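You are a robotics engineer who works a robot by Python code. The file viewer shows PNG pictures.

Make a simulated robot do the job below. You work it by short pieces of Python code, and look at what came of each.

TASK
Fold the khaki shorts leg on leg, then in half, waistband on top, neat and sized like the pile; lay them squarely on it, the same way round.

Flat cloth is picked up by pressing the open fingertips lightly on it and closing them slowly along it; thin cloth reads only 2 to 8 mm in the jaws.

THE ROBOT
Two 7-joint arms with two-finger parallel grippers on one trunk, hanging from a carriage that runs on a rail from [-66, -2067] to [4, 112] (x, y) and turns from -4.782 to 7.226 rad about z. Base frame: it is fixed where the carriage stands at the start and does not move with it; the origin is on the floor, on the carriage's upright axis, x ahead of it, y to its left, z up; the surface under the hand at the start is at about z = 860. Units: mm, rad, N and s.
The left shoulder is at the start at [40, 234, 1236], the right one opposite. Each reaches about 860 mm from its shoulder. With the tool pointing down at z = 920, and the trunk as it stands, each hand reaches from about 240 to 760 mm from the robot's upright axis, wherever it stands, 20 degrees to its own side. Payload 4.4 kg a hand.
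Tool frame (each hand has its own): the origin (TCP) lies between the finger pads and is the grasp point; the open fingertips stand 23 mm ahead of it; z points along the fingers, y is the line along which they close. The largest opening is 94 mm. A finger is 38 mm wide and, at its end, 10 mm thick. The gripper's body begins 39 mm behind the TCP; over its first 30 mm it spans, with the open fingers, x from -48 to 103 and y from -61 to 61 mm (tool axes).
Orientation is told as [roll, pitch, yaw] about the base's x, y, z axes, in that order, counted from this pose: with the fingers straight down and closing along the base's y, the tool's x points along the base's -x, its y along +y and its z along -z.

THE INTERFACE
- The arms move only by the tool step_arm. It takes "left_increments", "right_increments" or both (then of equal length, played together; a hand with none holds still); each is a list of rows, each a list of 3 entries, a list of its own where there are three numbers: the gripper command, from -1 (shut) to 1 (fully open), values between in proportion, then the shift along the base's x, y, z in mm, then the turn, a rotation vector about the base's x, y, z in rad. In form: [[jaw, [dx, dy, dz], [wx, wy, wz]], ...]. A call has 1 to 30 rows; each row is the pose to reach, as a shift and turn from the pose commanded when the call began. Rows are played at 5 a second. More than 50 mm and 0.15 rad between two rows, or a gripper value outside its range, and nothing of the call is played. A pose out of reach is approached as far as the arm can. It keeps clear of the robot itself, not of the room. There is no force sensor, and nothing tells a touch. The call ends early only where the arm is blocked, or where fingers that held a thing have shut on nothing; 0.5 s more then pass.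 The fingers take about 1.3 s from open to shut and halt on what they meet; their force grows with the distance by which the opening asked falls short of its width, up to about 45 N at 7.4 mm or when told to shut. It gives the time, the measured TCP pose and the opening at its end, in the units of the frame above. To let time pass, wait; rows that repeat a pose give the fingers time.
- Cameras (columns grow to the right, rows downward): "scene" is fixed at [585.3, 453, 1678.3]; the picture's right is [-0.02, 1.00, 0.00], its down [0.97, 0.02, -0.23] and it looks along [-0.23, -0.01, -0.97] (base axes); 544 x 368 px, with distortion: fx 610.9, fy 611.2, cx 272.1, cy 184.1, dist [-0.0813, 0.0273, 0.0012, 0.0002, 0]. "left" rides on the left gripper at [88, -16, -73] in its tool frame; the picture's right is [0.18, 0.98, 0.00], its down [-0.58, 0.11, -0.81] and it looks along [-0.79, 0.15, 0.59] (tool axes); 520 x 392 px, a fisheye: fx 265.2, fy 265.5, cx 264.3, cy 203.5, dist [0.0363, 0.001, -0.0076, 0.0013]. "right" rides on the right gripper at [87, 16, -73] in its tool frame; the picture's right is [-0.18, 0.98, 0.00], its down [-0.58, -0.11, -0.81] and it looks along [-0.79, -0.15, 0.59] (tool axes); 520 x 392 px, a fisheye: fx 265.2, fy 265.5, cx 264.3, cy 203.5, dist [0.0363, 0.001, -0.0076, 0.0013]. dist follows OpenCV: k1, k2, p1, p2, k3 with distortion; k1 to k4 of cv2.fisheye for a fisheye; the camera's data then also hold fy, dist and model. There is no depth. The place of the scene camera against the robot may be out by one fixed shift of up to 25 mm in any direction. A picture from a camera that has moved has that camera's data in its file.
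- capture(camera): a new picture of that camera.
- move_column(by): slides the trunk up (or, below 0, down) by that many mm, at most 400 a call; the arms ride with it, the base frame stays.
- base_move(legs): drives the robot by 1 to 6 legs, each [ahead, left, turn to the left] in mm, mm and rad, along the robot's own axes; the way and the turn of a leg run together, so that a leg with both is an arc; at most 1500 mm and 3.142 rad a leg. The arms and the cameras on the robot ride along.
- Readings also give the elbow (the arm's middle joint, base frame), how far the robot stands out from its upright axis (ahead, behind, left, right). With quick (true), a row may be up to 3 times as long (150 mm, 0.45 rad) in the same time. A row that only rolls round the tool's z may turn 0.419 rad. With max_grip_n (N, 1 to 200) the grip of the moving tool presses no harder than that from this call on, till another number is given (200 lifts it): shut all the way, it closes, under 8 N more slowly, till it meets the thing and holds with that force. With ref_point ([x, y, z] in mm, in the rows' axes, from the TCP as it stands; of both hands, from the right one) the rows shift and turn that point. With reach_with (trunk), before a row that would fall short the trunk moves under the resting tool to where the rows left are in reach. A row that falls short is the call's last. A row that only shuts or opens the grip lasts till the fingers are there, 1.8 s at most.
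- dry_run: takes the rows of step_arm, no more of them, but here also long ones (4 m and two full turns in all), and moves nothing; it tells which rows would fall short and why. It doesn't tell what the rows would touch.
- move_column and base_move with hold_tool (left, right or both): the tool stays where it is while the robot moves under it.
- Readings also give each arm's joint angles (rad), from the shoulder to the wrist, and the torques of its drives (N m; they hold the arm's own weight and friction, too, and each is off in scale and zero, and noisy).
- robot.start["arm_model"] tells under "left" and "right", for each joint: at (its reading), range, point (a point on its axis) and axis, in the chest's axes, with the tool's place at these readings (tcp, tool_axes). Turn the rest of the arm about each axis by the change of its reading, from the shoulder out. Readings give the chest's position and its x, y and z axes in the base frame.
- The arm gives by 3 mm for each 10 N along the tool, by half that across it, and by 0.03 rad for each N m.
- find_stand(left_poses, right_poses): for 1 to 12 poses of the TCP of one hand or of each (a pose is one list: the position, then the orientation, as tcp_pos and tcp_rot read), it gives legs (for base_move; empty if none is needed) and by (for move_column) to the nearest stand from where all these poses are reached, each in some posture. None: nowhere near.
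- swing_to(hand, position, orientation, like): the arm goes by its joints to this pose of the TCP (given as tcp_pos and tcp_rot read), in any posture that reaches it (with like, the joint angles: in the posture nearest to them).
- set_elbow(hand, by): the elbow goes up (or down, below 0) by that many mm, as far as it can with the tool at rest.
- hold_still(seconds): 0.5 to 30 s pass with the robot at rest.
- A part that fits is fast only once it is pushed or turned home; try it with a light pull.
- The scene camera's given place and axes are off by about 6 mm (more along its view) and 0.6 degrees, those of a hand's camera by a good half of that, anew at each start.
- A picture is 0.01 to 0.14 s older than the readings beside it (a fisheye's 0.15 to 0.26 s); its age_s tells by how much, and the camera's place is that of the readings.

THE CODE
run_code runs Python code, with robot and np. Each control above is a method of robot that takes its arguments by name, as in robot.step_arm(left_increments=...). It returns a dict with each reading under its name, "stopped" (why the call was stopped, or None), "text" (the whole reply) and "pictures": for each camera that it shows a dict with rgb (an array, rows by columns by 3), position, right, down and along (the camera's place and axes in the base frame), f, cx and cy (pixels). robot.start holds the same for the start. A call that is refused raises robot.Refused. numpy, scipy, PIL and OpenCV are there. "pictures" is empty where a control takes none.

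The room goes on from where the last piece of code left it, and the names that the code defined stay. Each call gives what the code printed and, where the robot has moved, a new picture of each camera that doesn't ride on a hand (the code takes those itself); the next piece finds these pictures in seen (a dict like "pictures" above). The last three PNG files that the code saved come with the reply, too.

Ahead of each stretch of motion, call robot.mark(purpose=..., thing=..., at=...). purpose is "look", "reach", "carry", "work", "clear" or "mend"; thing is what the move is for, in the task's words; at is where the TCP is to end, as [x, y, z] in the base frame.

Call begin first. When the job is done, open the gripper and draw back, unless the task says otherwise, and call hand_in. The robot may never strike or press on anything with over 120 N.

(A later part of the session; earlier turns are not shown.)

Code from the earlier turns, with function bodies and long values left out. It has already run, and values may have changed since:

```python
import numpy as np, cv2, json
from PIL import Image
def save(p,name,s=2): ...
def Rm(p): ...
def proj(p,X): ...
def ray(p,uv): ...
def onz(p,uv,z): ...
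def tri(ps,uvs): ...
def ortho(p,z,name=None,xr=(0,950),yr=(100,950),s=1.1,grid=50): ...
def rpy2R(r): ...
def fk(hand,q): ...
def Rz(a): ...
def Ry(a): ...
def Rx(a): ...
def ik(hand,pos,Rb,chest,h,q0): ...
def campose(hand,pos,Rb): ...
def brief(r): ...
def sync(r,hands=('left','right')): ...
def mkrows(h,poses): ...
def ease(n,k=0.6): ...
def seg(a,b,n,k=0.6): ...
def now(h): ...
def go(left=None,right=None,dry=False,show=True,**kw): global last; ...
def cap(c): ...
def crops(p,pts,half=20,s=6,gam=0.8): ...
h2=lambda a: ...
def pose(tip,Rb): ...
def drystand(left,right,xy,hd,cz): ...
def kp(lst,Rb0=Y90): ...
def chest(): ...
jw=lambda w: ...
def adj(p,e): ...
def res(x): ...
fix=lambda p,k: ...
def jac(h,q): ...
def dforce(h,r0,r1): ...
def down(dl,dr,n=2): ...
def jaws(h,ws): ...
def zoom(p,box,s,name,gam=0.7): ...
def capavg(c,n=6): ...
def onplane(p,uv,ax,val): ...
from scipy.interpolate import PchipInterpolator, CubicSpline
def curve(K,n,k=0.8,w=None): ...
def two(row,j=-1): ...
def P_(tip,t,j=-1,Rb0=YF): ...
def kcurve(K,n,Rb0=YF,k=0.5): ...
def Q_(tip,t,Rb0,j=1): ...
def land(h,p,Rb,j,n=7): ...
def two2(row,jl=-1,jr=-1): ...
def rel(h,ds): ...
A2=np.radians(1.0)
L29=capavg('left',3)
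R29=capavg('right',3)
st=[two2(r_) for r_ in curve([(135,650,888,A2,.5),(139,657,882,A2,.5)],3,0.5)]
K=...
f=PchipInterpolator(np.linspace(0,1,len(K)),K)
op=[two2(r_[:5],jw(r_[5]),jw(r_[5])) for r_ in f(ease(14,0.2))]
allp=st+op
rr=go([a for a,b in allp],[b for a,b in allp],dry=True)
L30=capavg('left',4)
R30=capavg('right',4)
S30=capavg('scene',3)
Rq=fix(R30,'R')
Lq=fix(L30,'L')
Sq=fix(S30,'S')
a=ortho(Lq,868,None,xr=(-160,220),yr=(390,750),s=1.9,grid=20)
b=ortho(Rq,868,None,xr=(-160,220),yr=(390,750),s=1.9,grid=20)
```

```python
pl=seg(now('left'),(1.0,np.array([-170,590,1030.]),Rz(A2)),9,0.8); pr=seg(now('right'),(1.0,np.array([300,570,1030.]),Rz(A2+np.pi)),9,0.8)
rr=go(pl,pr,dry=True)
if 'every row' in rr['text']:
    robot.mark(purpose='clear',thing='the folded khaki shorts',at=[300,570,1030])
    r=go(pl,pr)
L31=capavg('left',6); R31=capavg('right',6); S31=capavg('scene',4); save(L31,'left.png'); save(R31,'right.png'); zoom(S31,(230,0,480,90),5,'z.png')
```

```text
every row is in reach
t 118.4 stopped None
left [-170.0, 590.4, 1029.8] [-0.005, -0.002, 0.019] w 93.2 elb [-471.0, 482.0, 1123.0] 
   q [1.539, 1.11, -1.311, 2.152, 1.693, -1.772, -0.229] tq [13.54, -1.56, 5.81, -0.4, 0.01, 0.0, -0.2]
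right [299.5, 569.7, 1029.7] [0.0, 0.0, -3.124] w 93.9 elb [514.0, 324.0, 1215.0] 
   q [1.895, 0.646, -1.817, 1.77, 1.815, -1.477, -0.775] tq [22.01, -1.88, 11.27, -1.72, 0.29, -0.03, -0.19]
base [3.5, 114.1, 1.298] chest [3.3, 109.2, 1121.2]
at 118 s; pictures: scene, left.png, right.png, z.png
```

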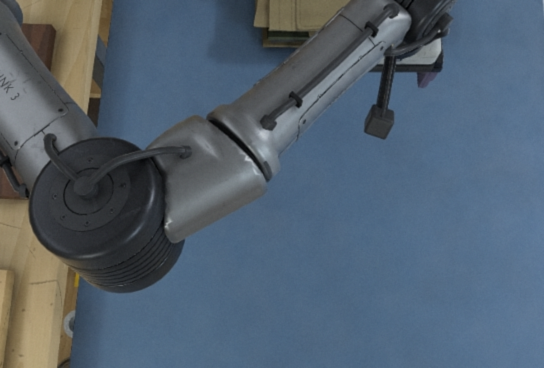

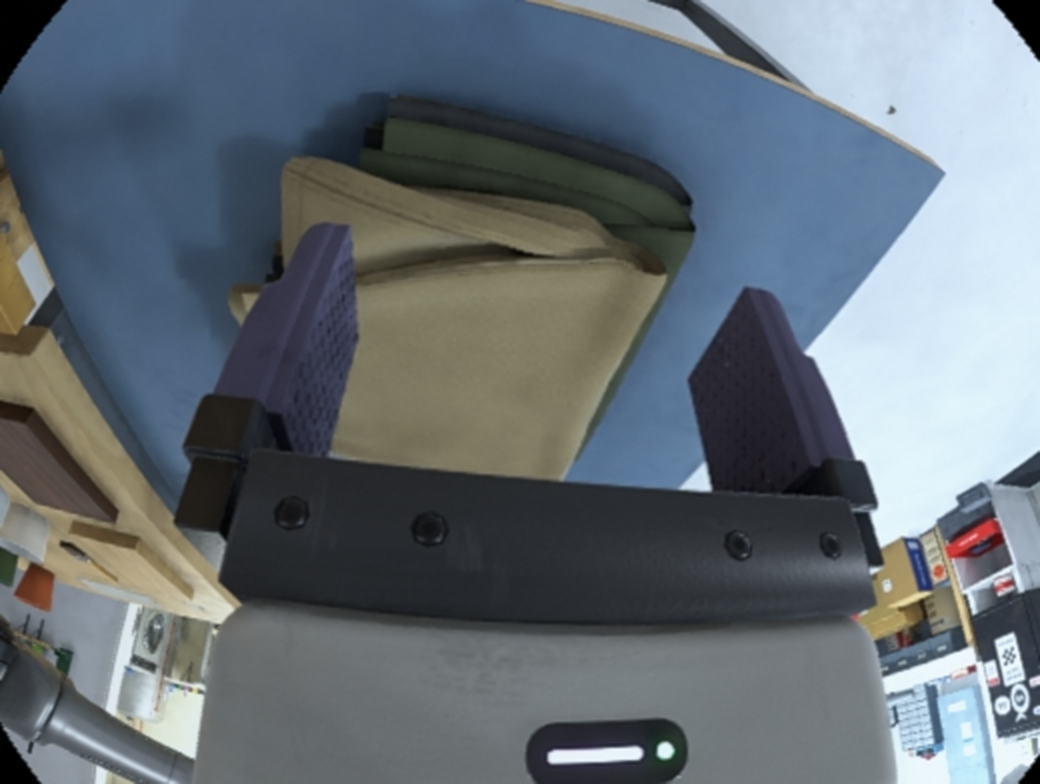

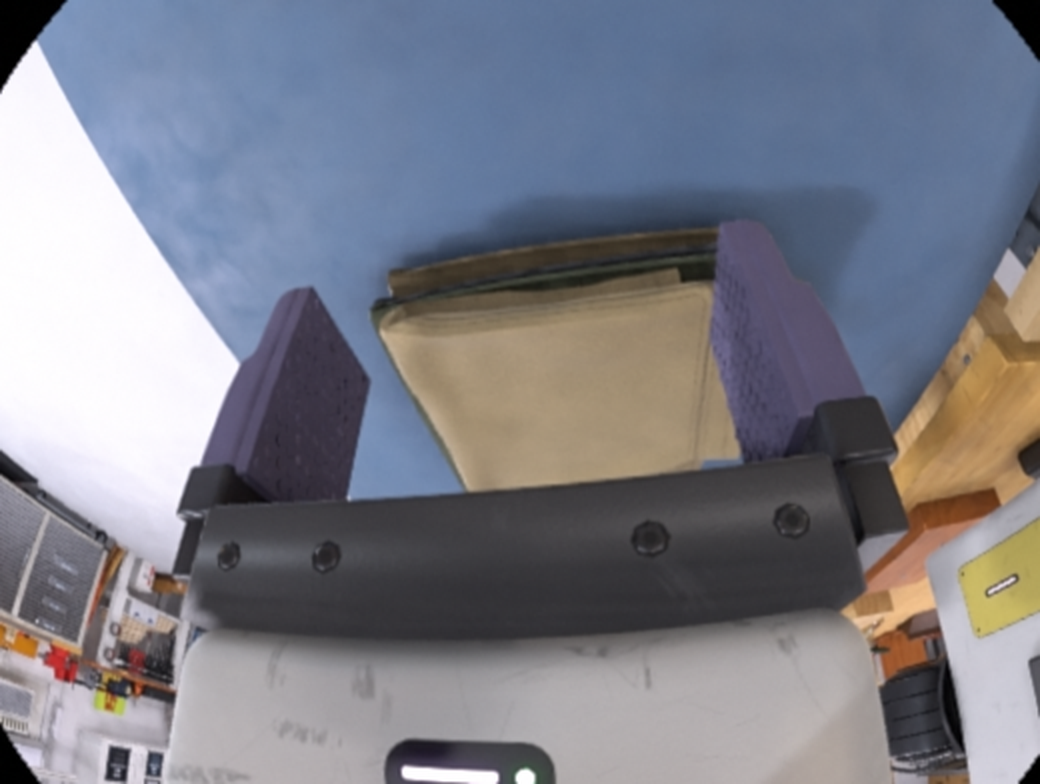

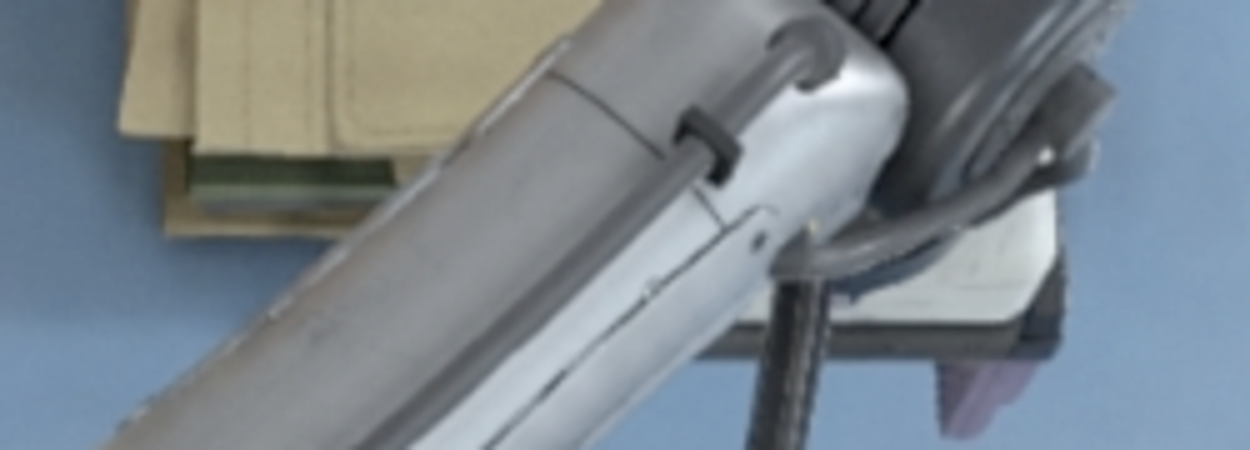

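```python
L31=capavg('left',10); zoom(L31,(100,35,360,170),5,'z2.png',0.9); zoom(R31,(175,105,375,195),6,'z3.png',0.9)
La=fix(L30,'L'); Lb=fix(L31,'L'); Lc=fix(L29,'L')
# seam line of the upper leg: match by epipolar intersection
def polytri(pa,ua,pb,polyb):
    polyb=np.concatenate([np.linspace(polyb[i],polyb[i+1],20) for i in range(len(polyb)-1)])
    best=min((tri([pa,pb],[ua,u]) for u in polyb),key=lambda t:t[1][0]); return best[0].round(),round(best[1][0],1)
seam_b=[h2(p) for p in [(296,170),(330,187),(380,205),(440,227),(490,240),(520,249)]]
for u in [(10+200/4,18/4),(10+330/4,45/4),(10+450/4,65/4),(10+560/4,90/4)]: print(polytri(La,u,Lb,seam_b))
a=ortho(Lb,860,'z.png',xr=(-160,220),yr=(390,750),s=2.6,grid=20)
```

```text
(array([-97., 486., 847.]), 0.0)
(array([-91., 532., 858.]), 0.1)
(array([-90., 567., 866.]), 0.1)
(array([-84., 589., 863.]), 0.0)
at 118 s; pictures: z2.png, z3.png, z.png
```

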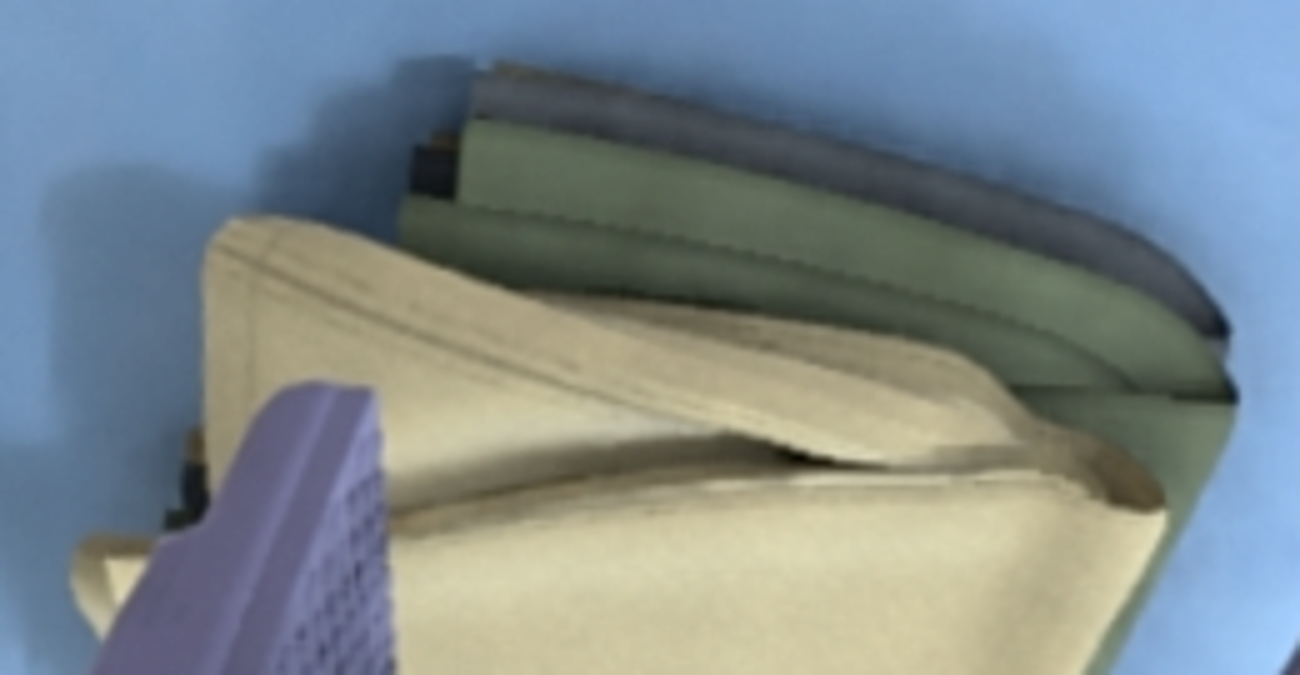

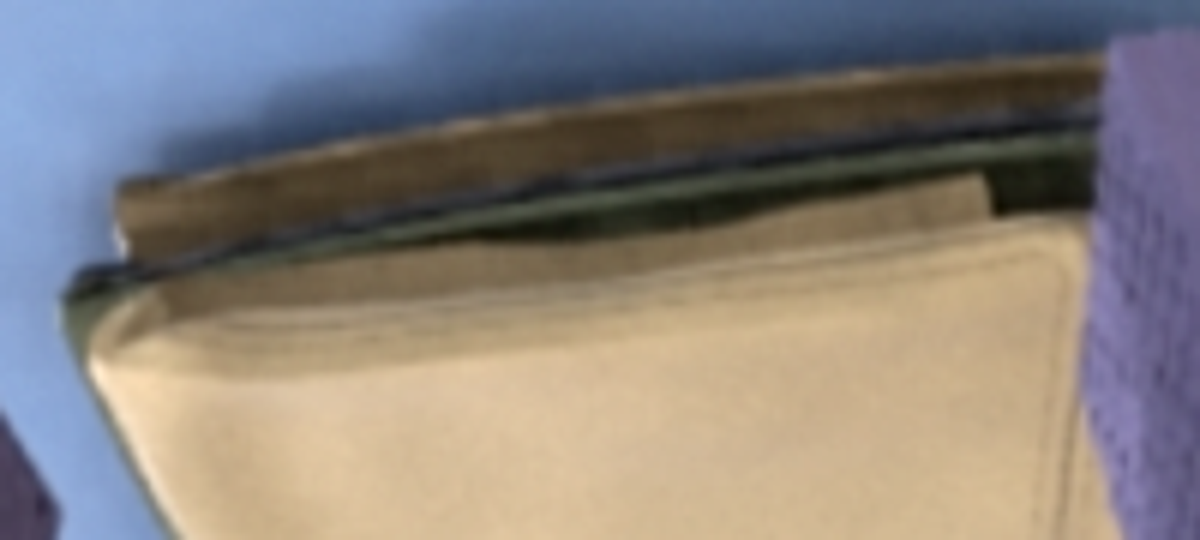

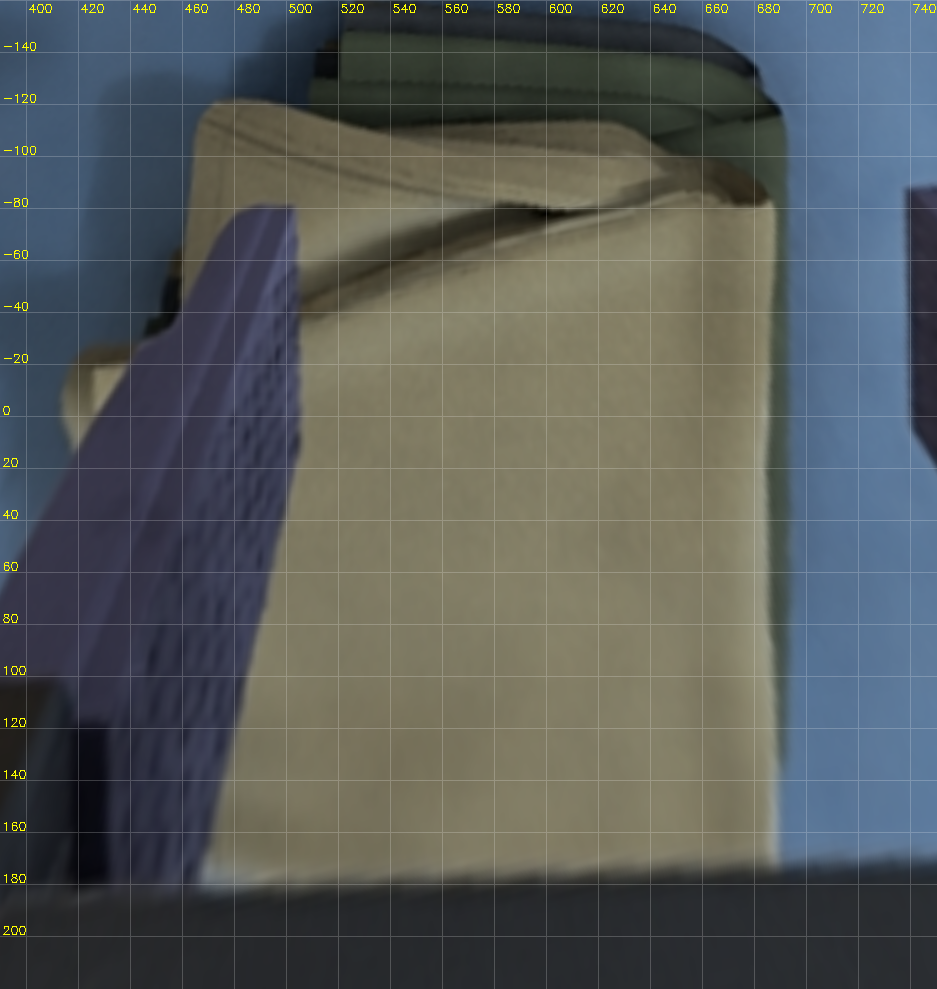

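Request:
hand_in()

```text
Handed in.
```

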